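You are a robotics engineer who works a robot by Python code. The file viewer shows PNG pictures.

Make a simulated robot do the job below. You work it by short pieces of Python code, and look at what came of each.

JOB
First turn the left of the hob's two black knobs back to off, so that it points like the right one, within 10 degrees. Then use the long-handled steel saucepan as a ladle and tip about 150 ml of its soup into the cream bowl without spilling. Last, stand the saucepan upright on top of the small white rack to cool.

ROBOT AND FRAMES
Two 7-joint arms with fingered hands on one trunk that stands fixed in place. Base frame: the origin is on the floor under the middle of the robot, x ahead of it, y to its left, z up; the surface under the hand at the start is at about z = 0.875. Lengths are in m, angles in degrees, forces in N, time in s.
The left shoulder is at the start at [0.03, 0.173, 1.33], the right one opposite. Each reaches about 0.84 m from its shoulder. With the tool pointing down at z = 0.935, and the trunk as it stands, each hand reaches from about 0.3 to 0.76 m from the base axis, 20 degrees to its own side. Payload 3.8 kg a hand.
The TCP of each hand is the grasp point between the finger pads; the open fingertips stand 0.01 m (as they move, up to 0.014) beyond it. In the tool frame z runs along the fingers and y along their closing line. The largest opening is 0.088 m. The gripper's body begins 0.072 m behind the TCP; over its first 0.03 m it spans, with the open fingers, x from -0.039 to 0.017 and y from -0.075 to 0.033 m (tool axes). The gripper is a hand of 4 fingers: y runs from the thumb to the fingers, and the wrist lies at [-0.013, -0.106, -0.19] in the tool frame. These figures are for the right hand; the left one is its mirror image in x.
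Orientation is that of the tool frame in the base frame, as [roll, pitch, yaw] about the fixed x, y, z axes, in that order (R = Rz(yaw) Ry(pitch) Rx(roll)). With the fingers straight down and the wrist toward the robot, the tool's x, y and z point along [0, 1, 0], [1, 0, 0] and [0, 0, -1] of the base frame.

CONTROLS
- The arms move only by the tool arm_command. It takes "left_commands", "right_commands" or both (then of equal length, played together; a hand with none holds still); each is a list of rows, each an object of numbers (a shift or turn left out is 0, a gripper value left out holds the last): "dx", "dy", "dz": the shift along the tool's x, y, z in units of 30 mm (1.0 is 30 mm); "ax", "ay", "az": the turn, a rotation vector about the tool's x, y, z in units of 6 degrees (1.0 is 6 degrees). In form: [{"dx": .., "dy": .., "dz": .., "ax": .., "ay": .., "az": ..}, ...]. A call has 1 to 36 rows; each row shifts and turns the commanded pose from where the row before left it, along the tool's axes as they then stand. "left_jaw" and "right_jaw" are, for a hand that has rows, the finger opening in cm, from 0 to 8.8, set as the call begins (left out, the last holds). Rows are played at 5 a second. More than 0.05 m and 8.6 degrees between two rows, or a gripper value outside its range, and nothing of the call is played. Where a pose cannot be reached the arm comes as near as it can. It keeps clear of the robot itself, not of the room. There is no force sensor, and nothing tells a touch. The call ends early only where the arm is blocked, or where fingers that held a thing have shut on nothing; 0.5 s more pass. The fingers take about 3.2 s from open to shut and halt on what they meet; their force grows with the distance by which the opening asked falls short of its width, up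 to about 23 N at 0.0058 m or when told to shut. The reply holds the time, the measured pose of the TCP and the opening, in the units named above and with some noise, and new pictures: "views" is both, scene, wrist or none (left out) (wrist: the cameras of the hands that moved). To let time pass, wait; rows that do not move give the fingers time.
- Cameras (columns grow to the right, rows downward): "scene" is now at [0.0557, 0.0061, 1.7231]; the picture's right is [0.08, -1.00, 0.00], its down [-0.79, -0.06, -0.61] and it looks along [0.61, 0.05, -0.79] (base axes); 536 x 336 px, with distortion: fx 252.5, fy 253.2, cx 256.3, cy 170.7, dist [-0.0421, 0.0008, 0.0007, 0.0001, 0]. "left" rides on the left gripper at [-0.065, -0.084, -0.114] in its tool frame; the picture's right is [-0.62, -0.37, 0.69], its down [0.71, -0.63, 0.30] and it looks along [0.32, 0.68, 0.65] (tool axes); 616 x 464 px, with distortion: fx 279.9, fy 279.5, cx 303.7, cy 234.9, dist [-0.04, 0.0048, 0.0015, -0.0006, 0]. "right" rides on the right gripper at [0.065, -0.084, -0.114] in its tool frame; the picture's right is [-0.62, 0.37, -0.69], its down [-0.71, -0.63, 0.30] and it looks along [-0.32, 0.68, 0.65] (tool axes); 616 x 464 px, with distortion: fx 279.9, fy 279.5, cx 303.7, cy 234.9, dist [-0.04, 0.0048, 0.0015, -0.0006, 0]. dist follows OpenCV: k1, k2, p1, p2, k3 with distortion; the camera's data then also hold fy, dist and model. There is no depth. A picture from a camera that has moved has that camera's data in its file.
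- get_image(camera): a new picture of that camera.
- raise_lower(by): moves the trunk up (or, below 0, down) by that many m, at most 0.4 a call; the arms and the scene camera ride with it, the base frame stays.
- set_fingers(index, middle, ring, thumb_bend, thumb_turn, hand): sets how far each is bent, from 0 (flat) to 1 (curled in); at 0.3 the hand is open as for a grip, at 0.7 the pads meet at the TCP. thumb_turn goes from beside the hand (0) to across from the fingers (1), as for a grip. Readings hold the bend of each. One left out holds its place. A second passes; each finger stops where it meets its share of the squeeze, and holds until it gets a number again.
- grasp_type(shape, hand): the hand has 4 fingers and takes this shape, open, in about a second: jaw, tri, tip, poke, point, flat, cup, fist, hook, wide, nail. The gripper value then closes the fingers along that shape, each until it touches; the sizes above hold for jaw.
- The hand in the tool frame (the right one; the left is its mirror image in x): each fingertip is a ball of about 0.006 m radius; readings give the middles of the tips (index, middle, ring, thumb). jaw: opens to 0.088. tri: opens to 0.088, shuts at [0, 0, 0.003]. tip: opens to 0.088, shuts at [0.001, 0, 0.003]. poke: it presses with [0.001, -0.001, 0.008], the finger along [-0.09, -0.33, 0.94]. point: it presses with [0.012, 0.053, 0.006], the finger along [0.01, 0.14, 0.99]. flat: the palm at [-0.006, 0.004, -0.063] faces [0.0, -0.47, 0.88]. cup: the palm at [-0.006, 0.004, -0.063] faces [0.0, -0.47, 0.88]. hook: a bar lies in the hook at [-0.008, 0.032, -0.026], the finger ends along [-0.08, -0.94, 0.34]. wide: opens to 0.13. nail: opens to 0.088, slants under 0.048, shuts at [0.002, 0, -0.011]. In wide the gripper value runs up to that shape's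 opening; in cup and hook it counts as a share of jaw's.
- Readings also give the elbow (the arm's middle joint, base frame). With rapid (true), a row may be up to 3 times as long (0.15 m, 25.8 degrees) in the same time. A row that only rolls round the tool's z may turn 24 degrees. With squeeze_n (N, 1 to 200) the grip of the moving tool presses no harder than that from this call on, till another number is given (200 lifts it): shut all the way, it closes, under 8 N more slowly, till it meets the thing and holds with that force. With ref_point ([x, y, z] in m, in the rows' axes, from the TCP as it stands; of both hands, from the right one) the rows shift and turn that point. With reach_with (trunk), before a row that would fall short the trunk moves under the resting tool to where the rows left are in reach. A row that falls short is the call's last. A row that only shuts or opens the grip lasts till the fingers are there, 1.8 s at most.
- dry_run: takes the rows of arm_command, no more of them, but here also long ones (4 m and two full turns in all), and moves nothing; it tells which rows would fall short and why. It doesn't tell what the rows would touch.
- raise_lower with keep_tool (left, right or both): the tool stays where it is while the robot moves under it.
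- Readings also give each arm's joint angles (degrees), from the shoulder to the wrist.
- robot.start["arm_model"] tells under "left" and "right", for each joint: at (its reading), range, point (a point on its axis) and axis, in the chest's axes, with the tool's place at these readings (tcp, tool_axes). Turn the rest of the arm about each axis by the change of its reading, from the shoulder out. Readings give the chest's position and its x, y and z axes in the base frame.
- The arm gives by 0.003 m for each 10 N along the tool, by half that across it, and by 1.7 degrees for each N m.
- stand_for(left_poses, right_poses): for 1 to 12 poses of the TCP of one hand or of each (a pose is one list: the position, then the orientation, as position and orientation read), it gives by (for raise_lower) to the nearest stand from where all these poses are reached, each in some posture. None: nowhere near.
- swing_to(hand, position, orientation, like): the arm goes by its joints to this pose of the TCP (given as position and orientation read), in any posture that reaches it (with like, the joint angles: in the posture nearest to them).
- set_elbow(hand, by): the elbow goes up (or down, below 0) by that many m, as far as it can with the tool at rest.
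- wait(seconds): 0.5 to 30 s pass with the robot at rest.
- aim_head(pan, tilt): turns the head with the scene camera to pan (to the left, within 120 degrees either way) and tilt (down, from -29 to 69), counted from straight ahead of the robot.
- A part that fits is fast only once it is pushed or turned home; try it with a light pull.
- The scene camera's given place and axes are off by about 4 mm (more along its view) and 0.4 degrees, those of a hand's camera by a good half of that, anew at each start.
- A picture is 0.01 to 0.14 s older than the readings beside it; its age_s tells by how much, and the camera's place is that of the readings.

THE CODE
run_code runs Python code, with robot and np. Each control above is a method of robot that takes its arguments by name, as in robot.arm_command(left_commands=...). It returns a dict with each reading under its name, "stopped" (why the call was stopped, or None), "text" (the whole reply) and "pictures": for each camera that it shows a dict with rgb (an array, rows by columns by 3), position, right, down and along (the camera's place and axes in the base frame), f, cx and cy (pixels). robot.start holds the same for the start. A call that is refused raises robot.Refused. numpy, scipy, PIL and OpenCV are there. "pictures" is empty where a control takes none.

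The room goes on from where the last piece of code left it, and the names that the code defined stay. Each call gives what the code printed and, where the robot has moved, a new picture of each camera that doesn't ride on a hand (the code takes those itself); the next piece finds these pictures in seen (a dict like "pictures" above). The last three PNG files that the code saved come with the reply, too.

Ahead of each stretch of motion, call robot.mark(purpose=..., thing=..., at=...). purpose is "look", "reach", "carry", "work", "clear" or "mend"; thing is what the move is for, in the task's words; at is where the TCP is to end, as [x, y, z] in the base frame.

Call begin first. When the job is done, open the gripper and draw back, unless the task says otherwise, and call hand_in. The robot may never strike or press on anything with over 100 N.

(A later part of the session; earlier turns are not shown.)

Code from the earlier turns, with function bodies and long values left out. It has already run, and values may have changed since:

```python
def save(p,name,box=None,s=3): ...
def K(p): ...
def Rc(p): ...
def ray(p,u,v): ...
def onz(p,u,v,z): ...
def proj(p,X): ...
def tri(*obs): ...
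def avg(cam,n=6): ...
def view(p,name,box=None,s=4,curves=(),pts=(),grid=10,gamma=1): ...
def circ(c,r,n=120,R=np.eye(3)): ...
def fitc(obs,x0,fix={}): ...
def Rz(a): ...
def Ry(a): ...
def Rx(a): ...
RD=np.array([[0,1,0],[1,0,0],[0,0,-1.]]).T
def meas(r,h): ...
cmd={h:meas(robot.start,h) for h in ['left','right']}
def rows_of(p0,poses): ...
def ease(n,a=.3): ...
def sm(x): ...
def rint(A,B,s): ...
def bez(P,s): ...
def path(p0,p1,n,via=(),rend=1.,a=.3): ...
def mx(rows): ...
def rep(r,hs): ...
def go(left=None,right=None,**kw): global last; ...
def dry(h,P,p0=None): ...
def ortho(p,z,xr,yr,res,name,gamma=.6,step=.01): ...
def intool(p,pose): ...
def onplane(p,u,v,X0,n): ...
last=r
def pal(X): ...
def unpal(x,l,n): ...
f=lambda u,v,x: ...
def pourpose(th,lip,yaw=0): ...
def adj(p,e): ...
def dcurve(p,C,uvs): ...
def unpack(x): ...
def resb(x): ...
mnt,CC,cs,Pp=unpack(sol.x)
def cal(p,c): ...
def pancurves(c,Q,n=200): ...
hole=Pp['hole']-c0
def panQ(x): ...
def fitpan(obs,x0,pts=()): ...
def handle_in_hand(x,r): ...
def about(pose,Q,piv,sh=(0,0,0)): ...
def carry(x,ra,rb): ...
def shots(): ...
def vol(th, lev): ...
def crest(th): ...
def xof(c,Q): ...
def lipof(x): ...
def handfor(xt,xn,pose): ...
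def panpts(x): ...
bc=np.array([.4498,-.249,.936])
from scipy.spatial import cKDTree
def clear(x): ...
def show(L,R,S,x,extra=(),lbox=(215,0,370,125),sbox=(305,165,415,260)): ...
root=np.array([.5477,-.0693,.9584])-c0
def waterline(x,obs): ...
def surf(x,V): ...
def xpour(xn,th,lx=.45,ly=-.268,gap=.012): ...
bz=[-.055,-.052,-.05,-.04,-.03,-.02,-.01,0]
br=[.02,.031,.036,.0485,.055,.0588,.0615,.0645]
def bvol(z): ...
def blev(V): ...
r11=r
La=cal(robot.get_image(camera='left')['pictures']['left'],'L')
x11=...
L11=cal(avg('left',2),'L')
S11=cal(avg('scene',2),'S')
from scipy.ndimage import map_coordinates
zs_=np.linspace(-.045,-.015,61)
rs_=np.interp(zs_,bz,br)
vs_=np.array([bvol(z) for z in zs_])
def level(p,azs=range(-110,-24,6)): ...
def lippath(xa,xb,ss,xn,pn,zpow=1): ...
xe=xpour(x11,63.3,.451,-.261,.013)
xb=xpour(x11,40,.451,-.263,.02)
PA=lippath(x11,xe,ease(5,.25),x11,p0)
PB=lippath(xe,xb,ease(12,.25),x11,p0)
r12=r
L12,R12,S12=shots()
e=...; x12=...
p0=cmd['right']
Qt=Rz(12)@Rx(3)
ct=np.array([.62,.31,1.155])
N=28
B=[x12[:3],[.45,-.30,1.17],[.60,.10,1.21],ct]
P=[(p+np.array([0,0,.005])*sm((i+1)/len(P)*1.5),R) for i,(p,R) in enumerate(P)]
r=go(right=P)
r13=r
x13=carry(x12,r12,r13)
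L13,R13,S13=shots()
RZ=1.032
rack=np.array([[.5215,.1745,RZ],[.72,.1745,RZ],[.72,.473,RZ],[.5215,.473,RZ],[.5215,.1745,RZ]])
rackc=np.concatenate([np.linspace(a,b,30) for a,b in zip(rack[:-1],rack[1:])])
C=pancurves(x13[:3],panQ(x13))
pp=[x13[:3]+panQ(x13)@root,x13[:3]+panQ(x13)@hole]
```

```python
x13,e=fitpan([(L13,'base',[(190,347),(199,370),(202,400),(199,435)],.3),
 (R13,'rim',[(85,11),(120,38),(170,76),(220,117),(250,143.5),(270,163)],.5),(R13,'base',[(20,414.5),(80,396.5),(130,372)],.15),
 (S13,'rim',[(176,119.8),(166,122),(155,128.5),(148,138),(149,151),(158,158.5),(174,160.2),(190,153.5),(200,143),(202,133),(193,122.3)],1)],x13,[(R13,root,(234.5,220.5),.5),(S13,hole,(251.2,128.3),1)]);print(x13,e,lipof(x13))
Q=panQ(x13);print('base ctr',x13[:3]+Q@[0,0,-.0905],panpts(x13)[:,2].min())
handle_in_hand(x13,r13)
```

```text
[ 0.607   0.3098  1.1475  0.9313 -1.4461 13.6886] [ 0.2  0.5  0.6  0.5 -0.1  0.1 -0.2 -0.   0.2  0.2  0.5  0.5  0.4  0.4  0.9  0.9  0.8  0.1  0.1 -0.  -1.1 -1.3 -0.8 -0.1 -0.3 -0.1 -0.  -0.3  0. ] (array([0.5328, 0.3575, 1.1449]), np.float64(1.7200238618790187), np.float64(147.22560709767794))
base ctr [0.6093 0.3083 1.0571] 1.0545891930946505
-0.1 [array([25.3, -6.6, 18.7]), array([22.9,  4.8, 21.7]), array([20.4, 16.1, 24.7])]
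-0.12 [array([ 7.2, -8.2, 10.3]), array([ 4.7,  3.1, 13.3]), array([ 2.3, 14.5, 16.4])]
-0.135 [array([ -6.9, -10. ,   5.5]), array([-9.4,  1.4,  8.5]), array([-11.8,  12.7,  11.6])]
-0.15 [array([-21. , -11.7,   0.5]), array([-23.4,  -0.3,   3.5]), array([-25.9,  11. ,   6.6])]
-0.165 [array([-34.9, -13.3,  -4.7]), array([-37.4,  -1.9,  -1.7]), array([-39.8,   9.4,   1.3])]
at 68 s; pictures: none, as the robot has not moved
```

```python
cmd['right']=meas(last,'right');p0=cmd['right']
xt=np.array([.62,.31,RZ+.0905-.001,0,0,13.5])
pd=handfor(xt,x13,p0)
P=path(p0,pd,7,via=[np.r_[pd[0][:2],p0[0][2]-.008]],rend=.7,a=.4)
piv=pd[0]+pd[1]@unpal(.004,.003,.013)
U=Rz(13.5)@Rx(-6)@Ry(4)@Rz(-13.5)
P+=[about(pd,rint(np.eye(3),U,s),piv,[0,0,-.002*s]) for s in ease(4)]
r=go(right=P);r14=r
print([pal(t) for t in r['right_fingertips']])
L14,R14,S14=shots()
def show2(L,R,S,x):
    C=pancurves(x[:3],panQ(x));pp=[x[:3]+panQ(x)@root,x[:3]+panQ(x)@hole]
    view(L,'a.png',(90,300,280,464),5,gamma=.9,curves=[C['base']])
    view(R,'b.png',(0,0,420,464),2.5,gamma=.8,grid=20,curves=[C['rim'],C['base']],pts=pp+list(rack[1:3]))
    view(S,'c.png',(120,105,260,215),9,gamma=.8,curves=[C['rim'],C['base'],rackc],pts=pp)
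xt[2]=RZ+.0905
show2(L14,R14,S14,xt)
```

```text
t 70.3 stopped None
right [0.6787 0.1968 1.0727] [138.4, -13.8, 114.4] err mm [-1.7  1.5  2.4] deg [1.1 0.3 0.1] w 0.0001 hook [1.0, 1.0, 1.0, 0.77, 0.12] 
 tips [[0.0069, -0.0059, -0.0505], [-0.0086, -0.0051, -0.0527], [-0.023, -0.0049, -0.0569], [0.0413, 0.0408, -0.0346]] 
 q [-36.1, 93.3, -29.7, 60.1, 5.3, -39.4, 24.1] elbow [0.3006, 0.0072, 1.3426]
[array([ 6.9, -2.9, 15.7]), array([-8.6, -3.2, 13.4]), array([-23. ,  -5. ,   9.6]), array([41.3, 45.8,  7.8])]
at 70 s; pictures: scene, a.png, b.png, c.png
```

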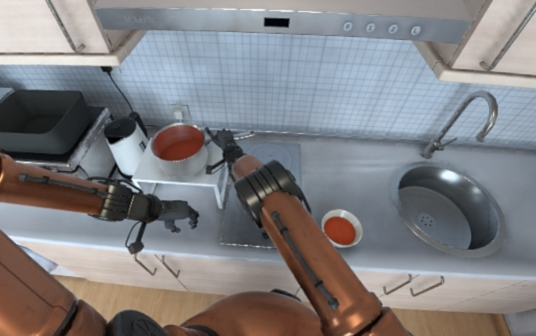

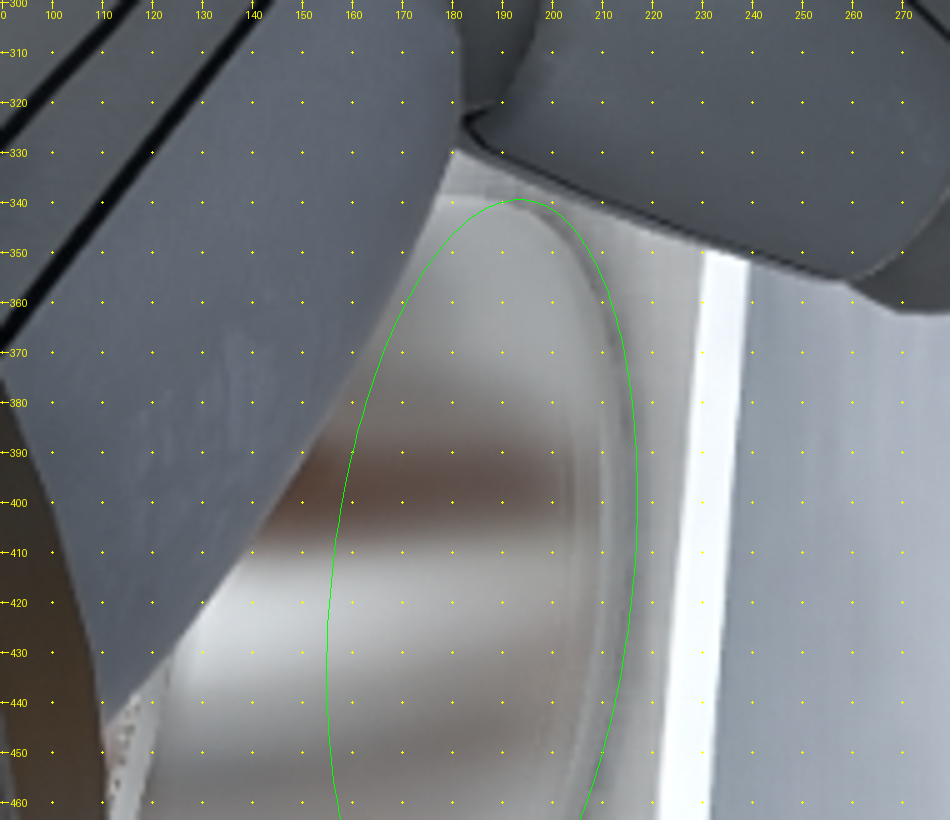

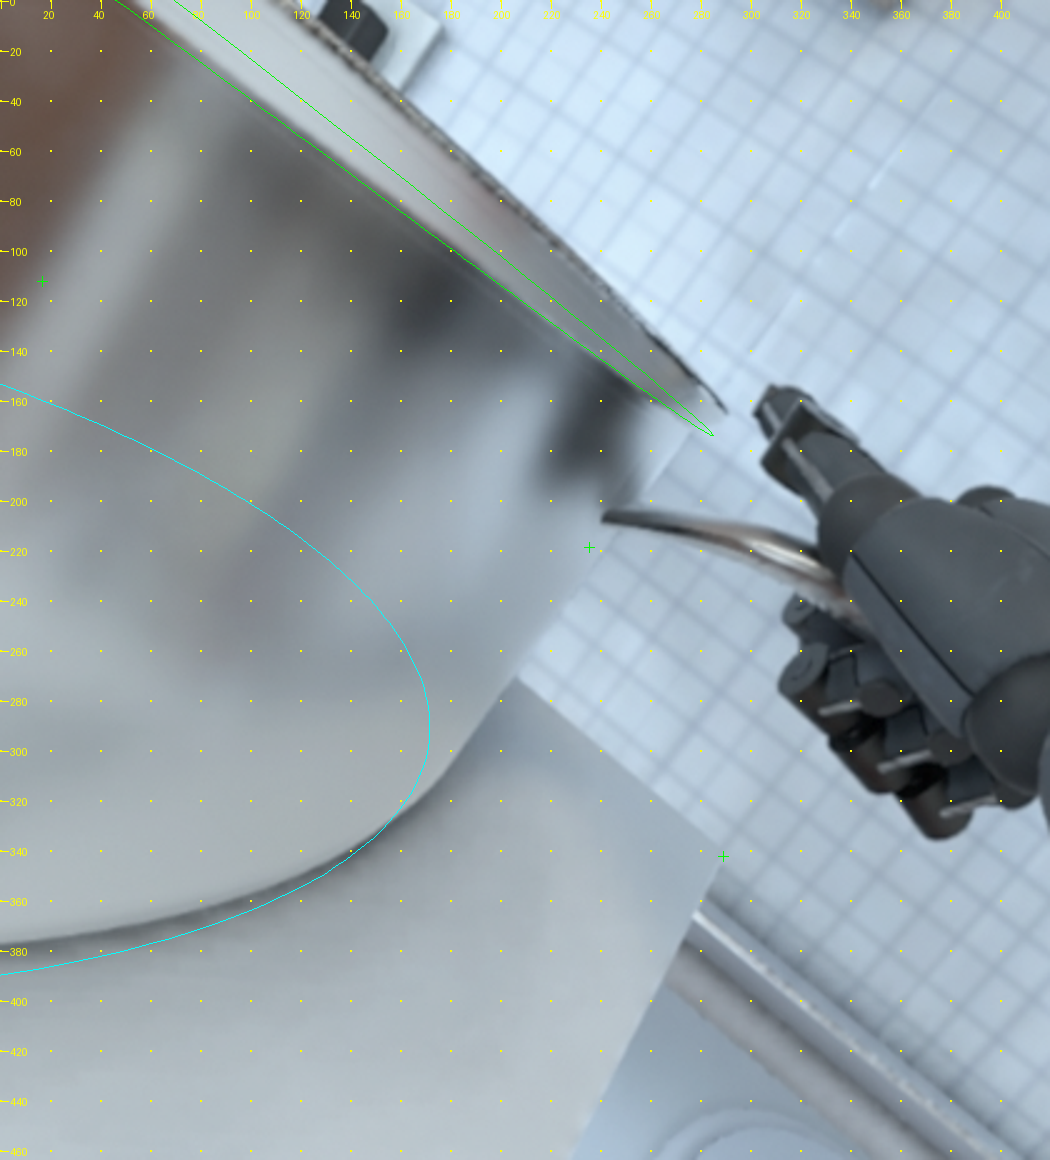

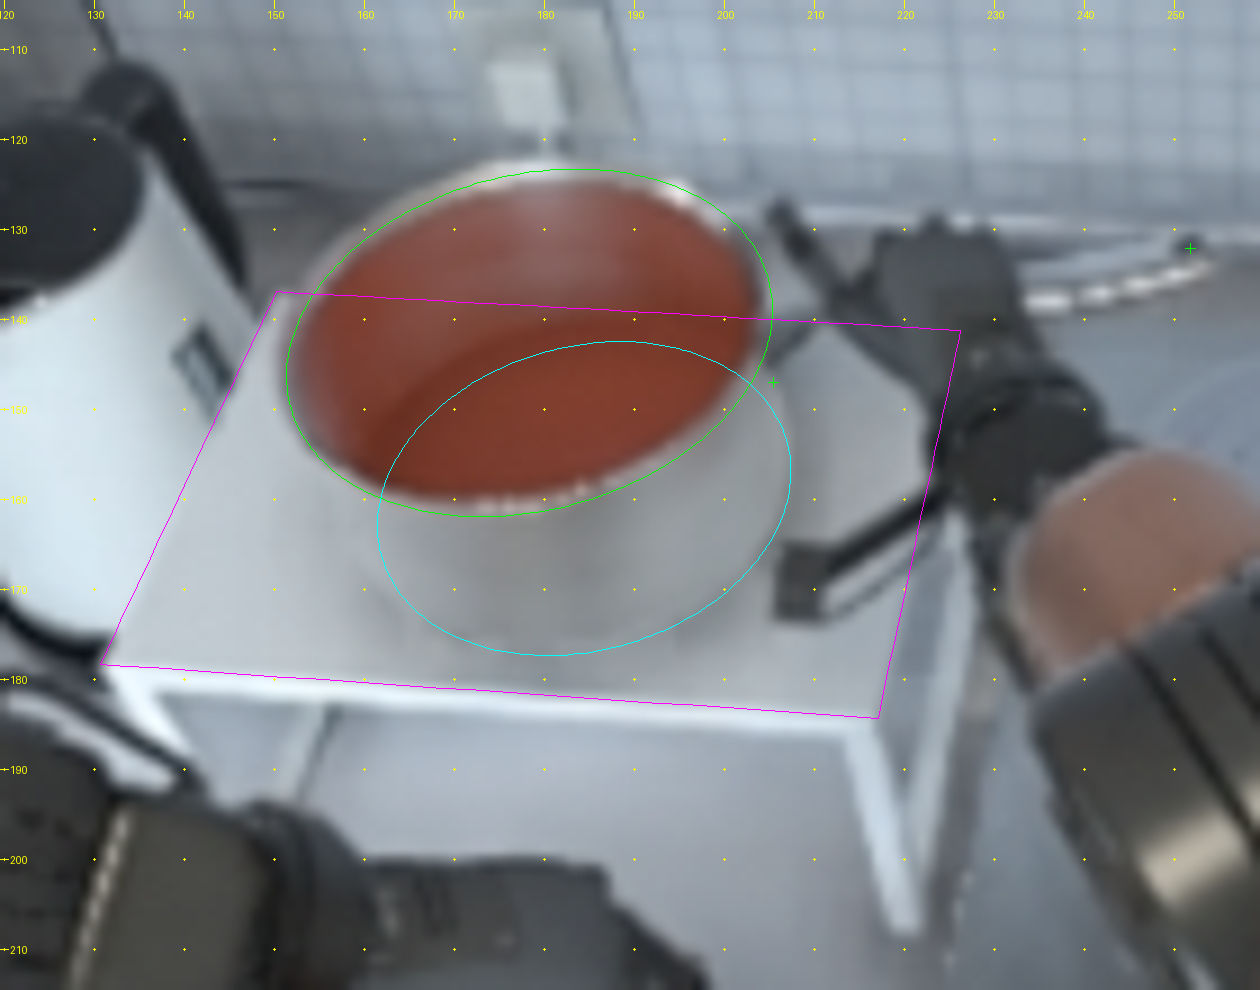

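```python
robot.mark(purpose='clear',thing='long-handled steel saucepan',at=[.53,-.15,1.22])
r=go(right=[cmd['right']]*2,right_jaw=8.8);r15=r
print([pal(t) for t in r['right_fingertips']])
L15,R15,S15=shots()
show2(L15,R15,S15,xt)
```

```text
t 71.8 stopped None
right [0.6795 0.1944 1.0736] [138.7, -12.7, 114.3] err mm [-0.9 -0.9  3.3] deg [-0.   0.1  0.1] w 0.04 hook [0.59, 0.53, 0.58, 0.34, 0.13] 
 tips [[0.0071, 0.0279, -0.0135], [-0.0087, 0.0306, -0.0087], [-0.0233, 0.0259, -0.0126], [0.0423, 0.0402, -0.0346]] 
 q [-36.4, 93.1, -30.1, 60.1, 5.7, -38.6, 23.3] elbow [0.2974, 0.0057, 1.3493]
[array([ 7.1, 44.3, 32.5]), array([-8.7, 49. , 35.5]), array([-23.3,  43. ,  34.2]), array([42.3, 45.3,  8.1])]
at 72 s; pictures: scene, a.png, b.png, c.png
```

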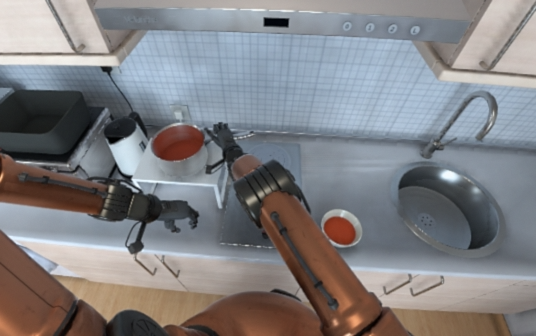

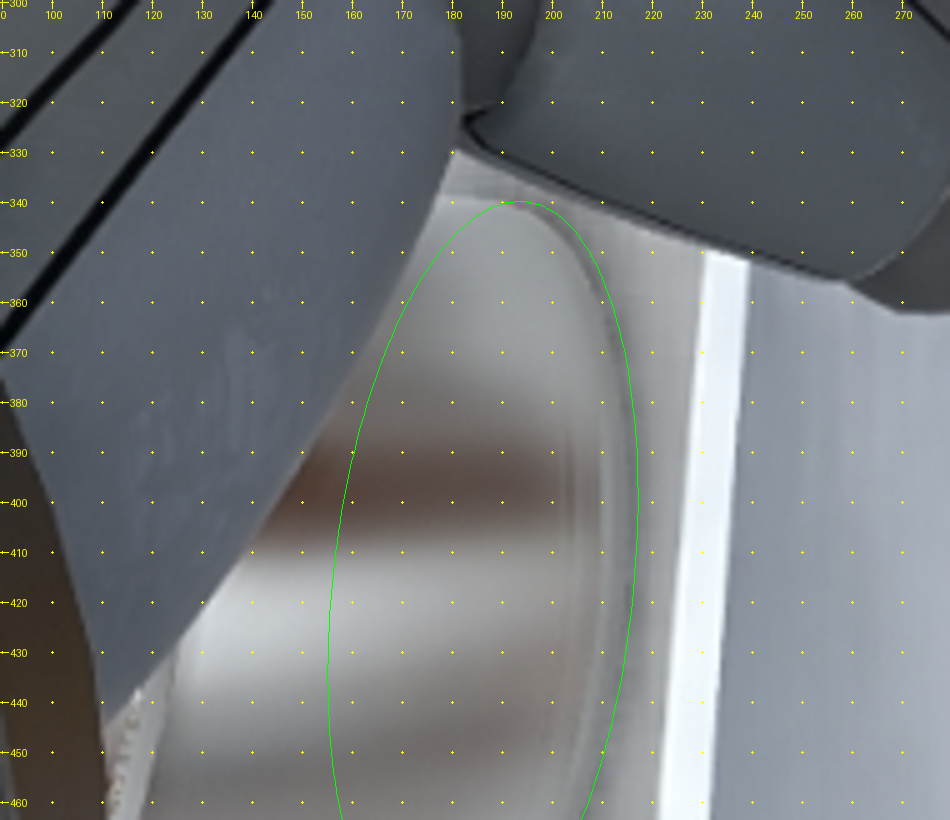

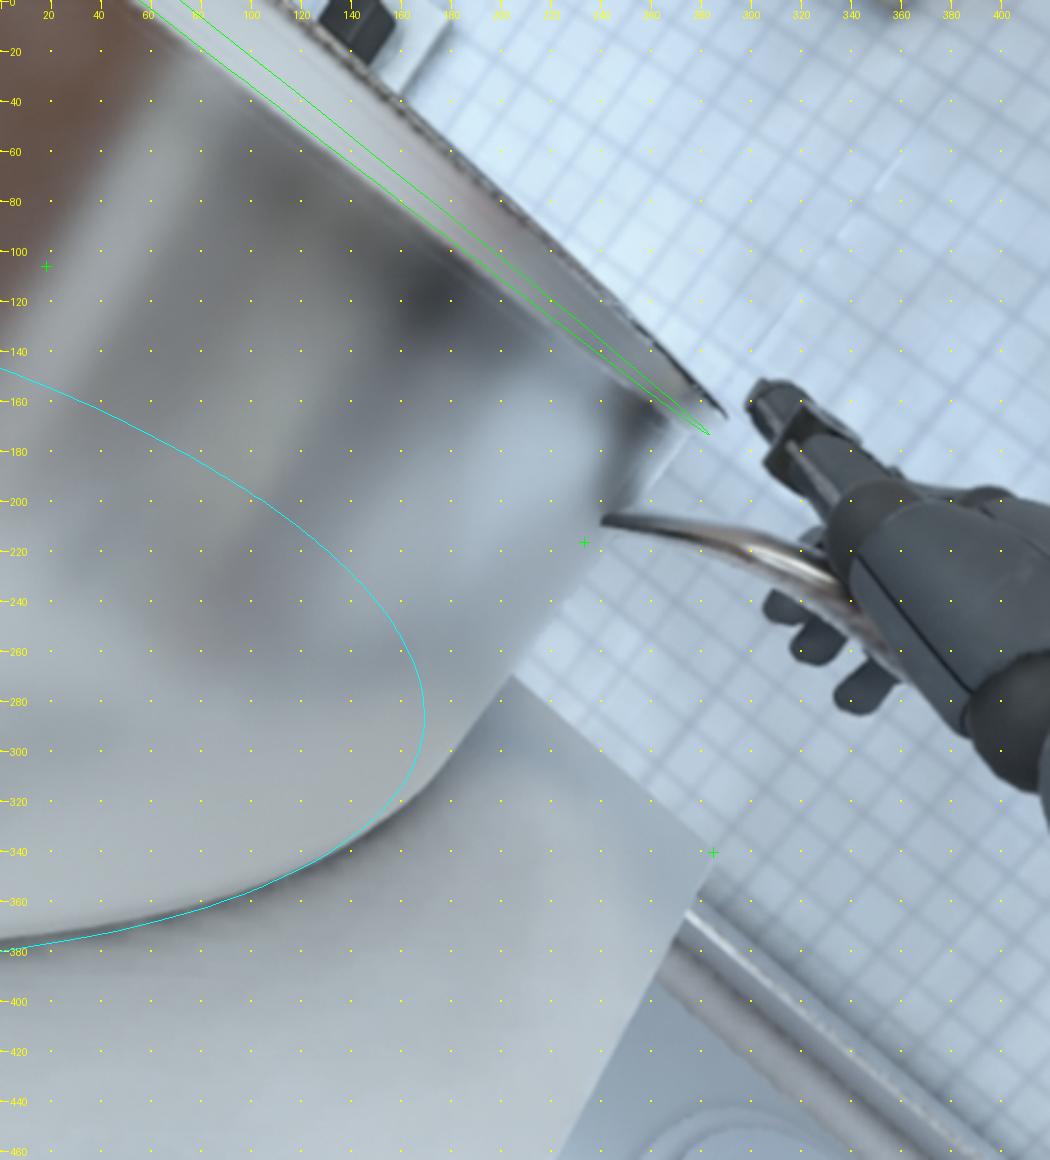

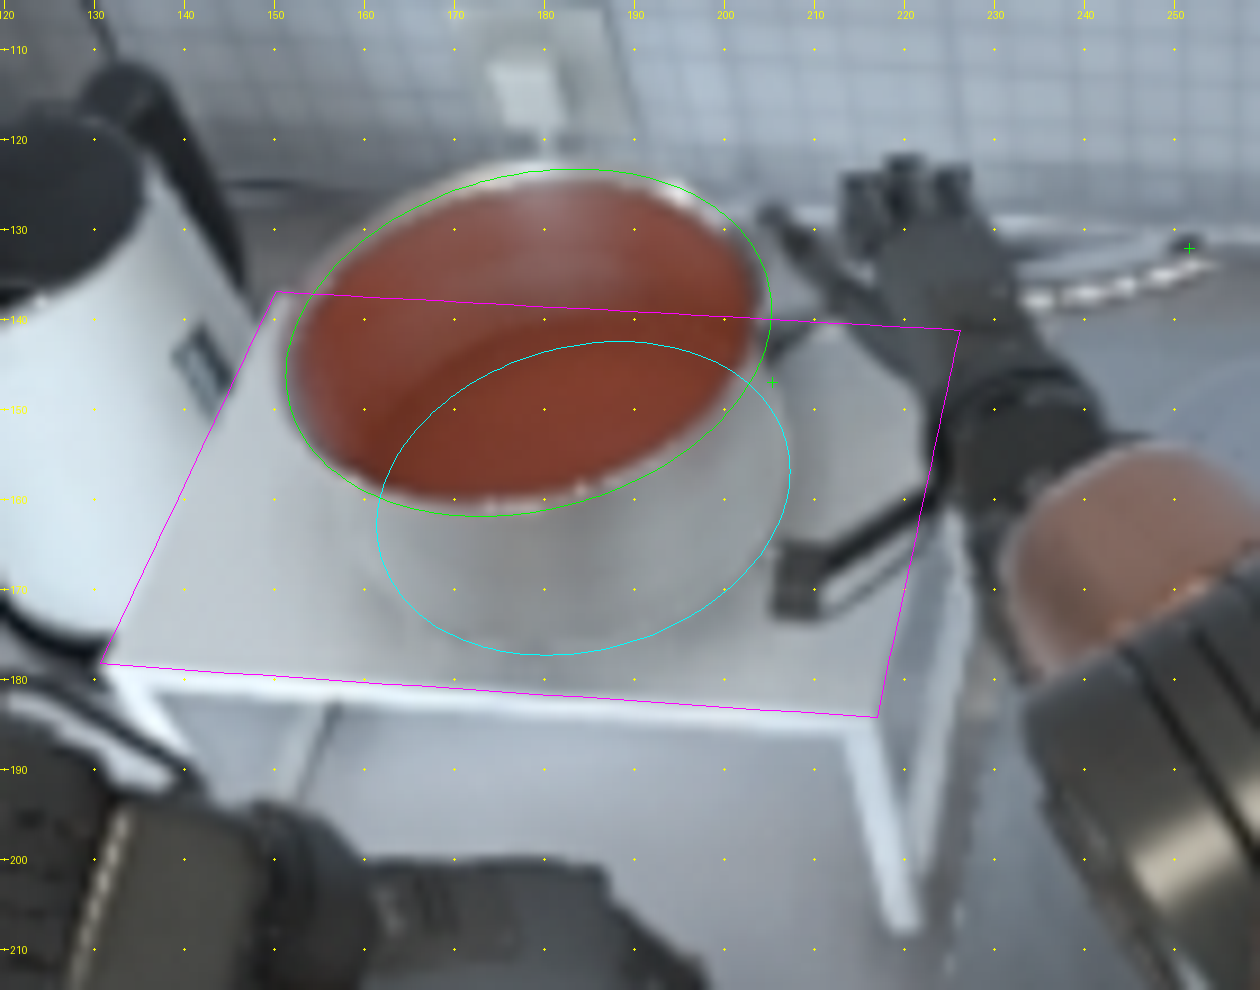

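```python
cmd['right']=meas(last,'right');p0=cmd['right']
end=(np.array([.53,-.15,1.22]),Ry(-25)@RD)
N=17
Pp_=path(p0,end,N,via=[p0[0]+[0,0,.15],[.665,.13,1.23]],a=.4)
P=[(p,rint(p0[1],end[1],np.clip((s-.12)/.88,0,1))) for (p,_),s in zip(Pp_,ease(N,.4))]
hd=np.array([xt[:3]+panQ(xt)@[0,y,z] for y,z in zip(np.linspace(-.09,-.257,30),np.linspace(-.012,.004,30))])
print([round(cKDTree(hd).query(p+np.array(last['right_fingertips'])[:3]@R.T)[0].min(),3) for p,R in P])
d=dry('right',P)
if 'every row is in reach' in d['text']:
    r=go(right=P)
    L16,R16,S16=shots()
    print('bowl ml',level(L16))
    view(L16,'a.png',(200,0,440,300),4,gamma=.85,grid=0,curves=[circ(bc,.0675)])
    ortho(L16,.908,(.38,.46),(-.095,.04),.00014,'b.png')
    view(S16,'c.png',(100,95,400,275),4.5,gamma=.85,grid=0,curves=[rackc])
```

```text
[np.float64(0.043), np.float64(0.043), np.float64(0.046), np.float64(0.055), np.float64(0.072), np.float64(0.092), np.float64(0.106), np.float64(0.114), np.float64(0.126), np.float64(0.148), np.float64(0.173), np.float64(0.2), np.float64(0.223), np.float64(0.243), np.float64(0.257), np.float64(0.265), np.float64(0.268)]
(np.float64(0.0461), np.float64(3.38)) every row is in reach
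right fingertips at the last pose, as now bent (base frame): [[0.55, -0.143, 1.24], [0.555, -0.159, 1.236], [0.549, -0.173, 1.238], [0.552, -0.107, 1.264]]
t 75.6 stopped None
right [ 0.5289 -0.1495  1.2147] [154.7, -0.4, 90.3] err mm [-1.1  0.5 -5.3] deg [ 0.4 -0.3  0.3] w 0.04 hook [0.59, 0.53, 0.58, 0.78, 0.13] 
 tips [[0.0071, 0.0279, -0.0135], [-0.0087, 0.0306, -0.0087], [-0.0233, 0.0259, -0.0126], [0.0427, 0.0406, -0.0347]] 
 q [-45.5, 39.1, -51.2, 130.9, -5.5, -40.0, 13.3] elbow [0.2045, -0.127, 1.5977]
bowl ml 163.58957857210203
at 76 s; pictures: scene, a.png, b.png, c.png
```

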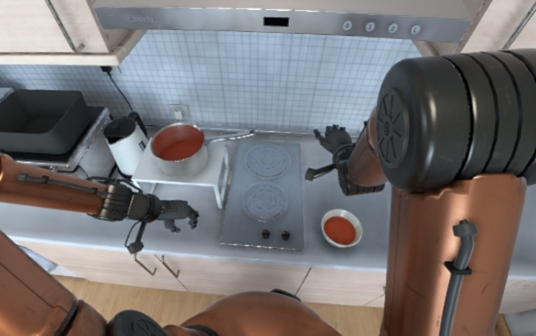

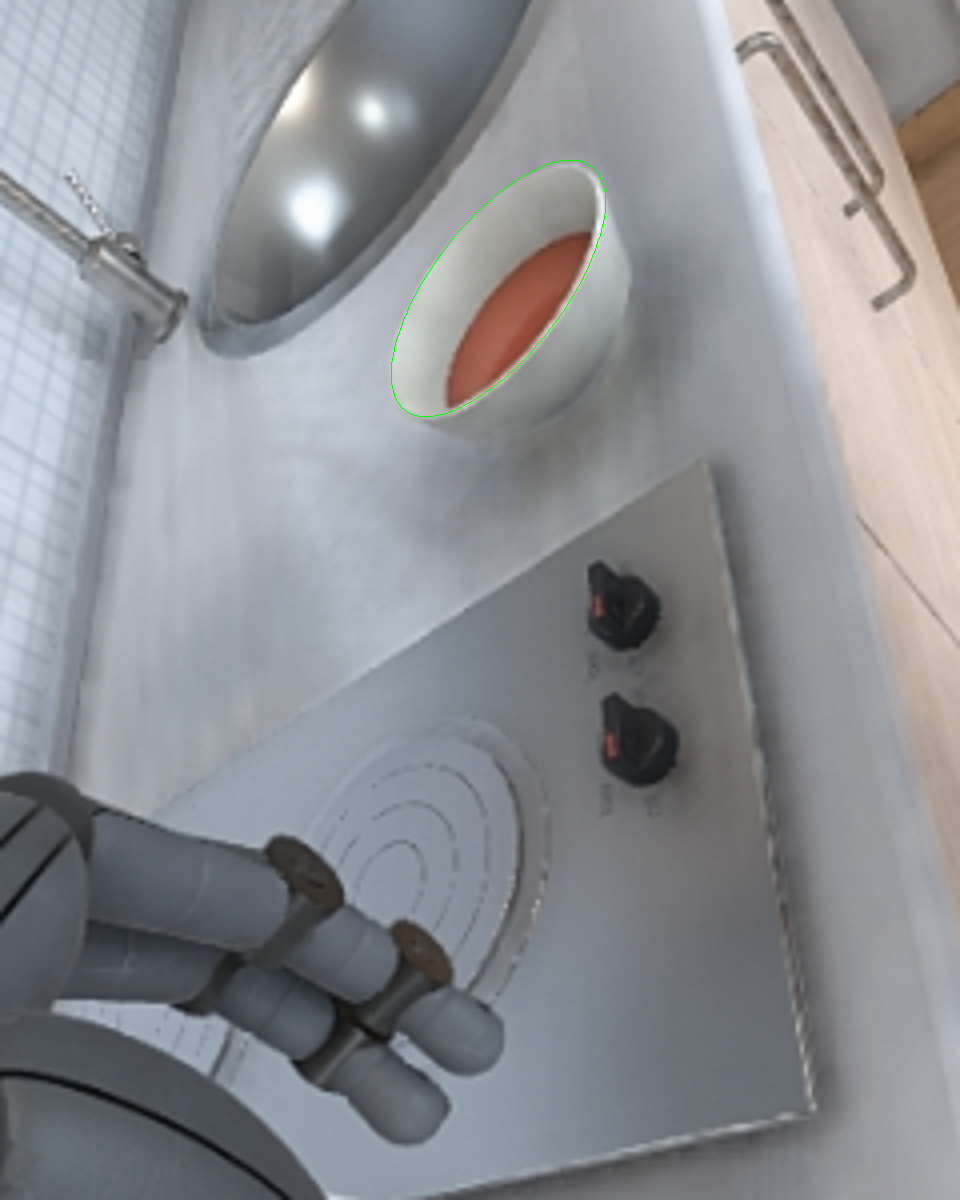

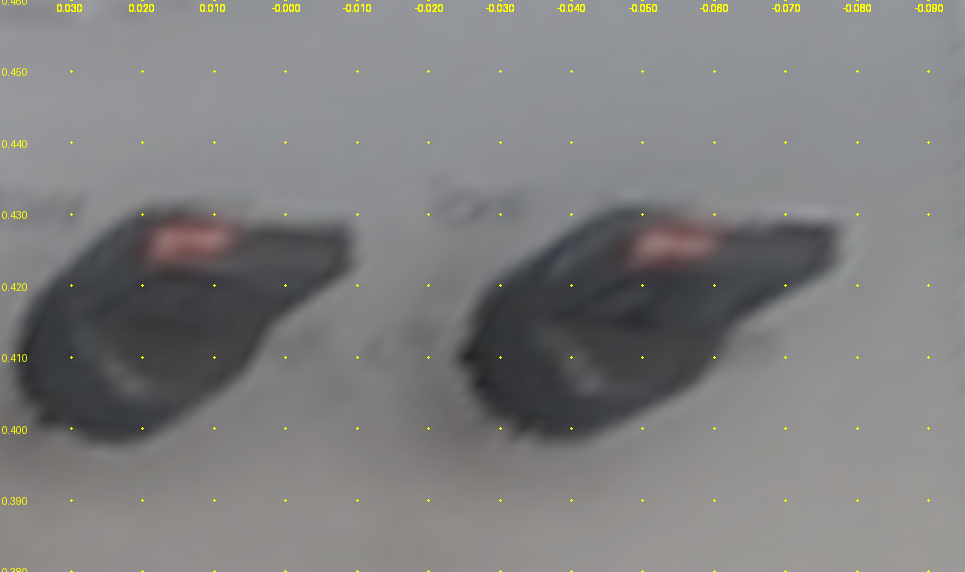

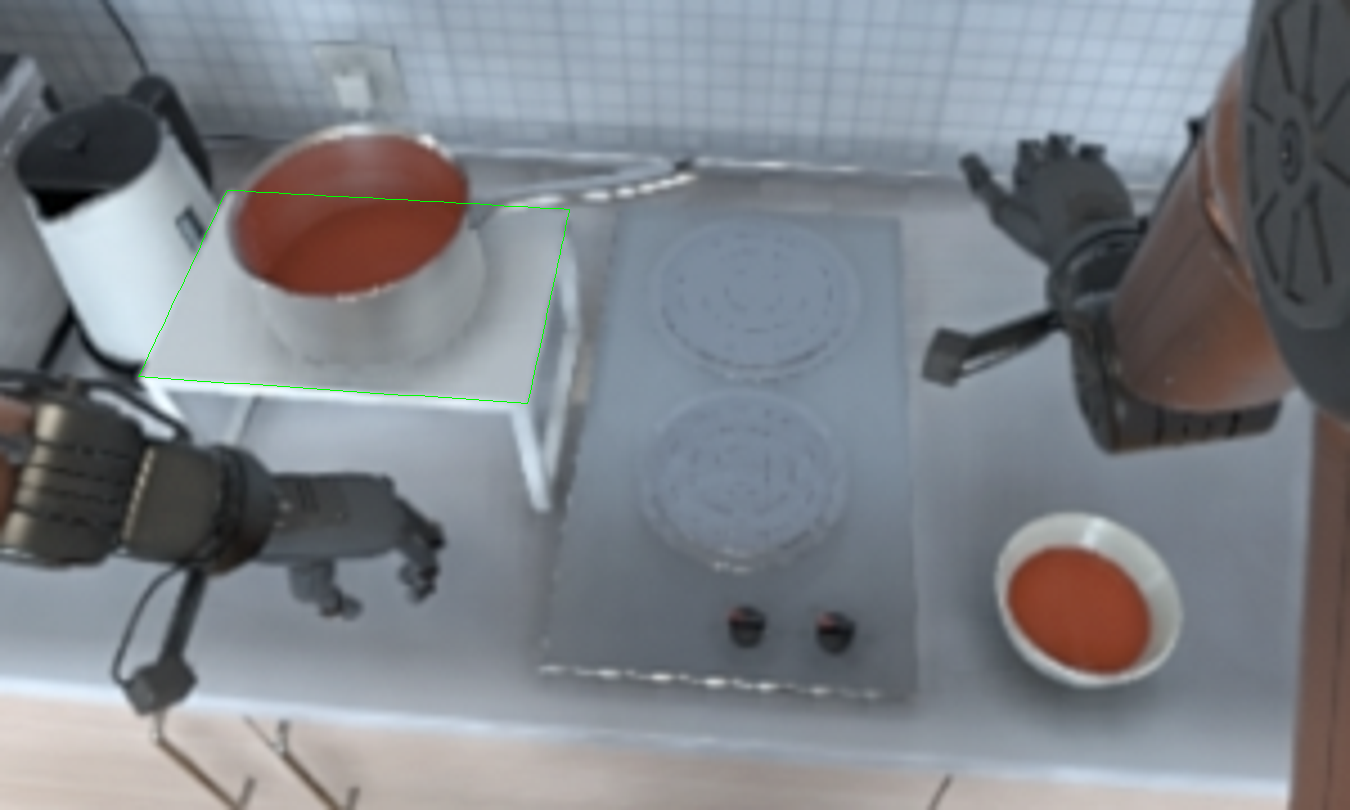

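Request:
hand_in()

```text
Handed in.
```

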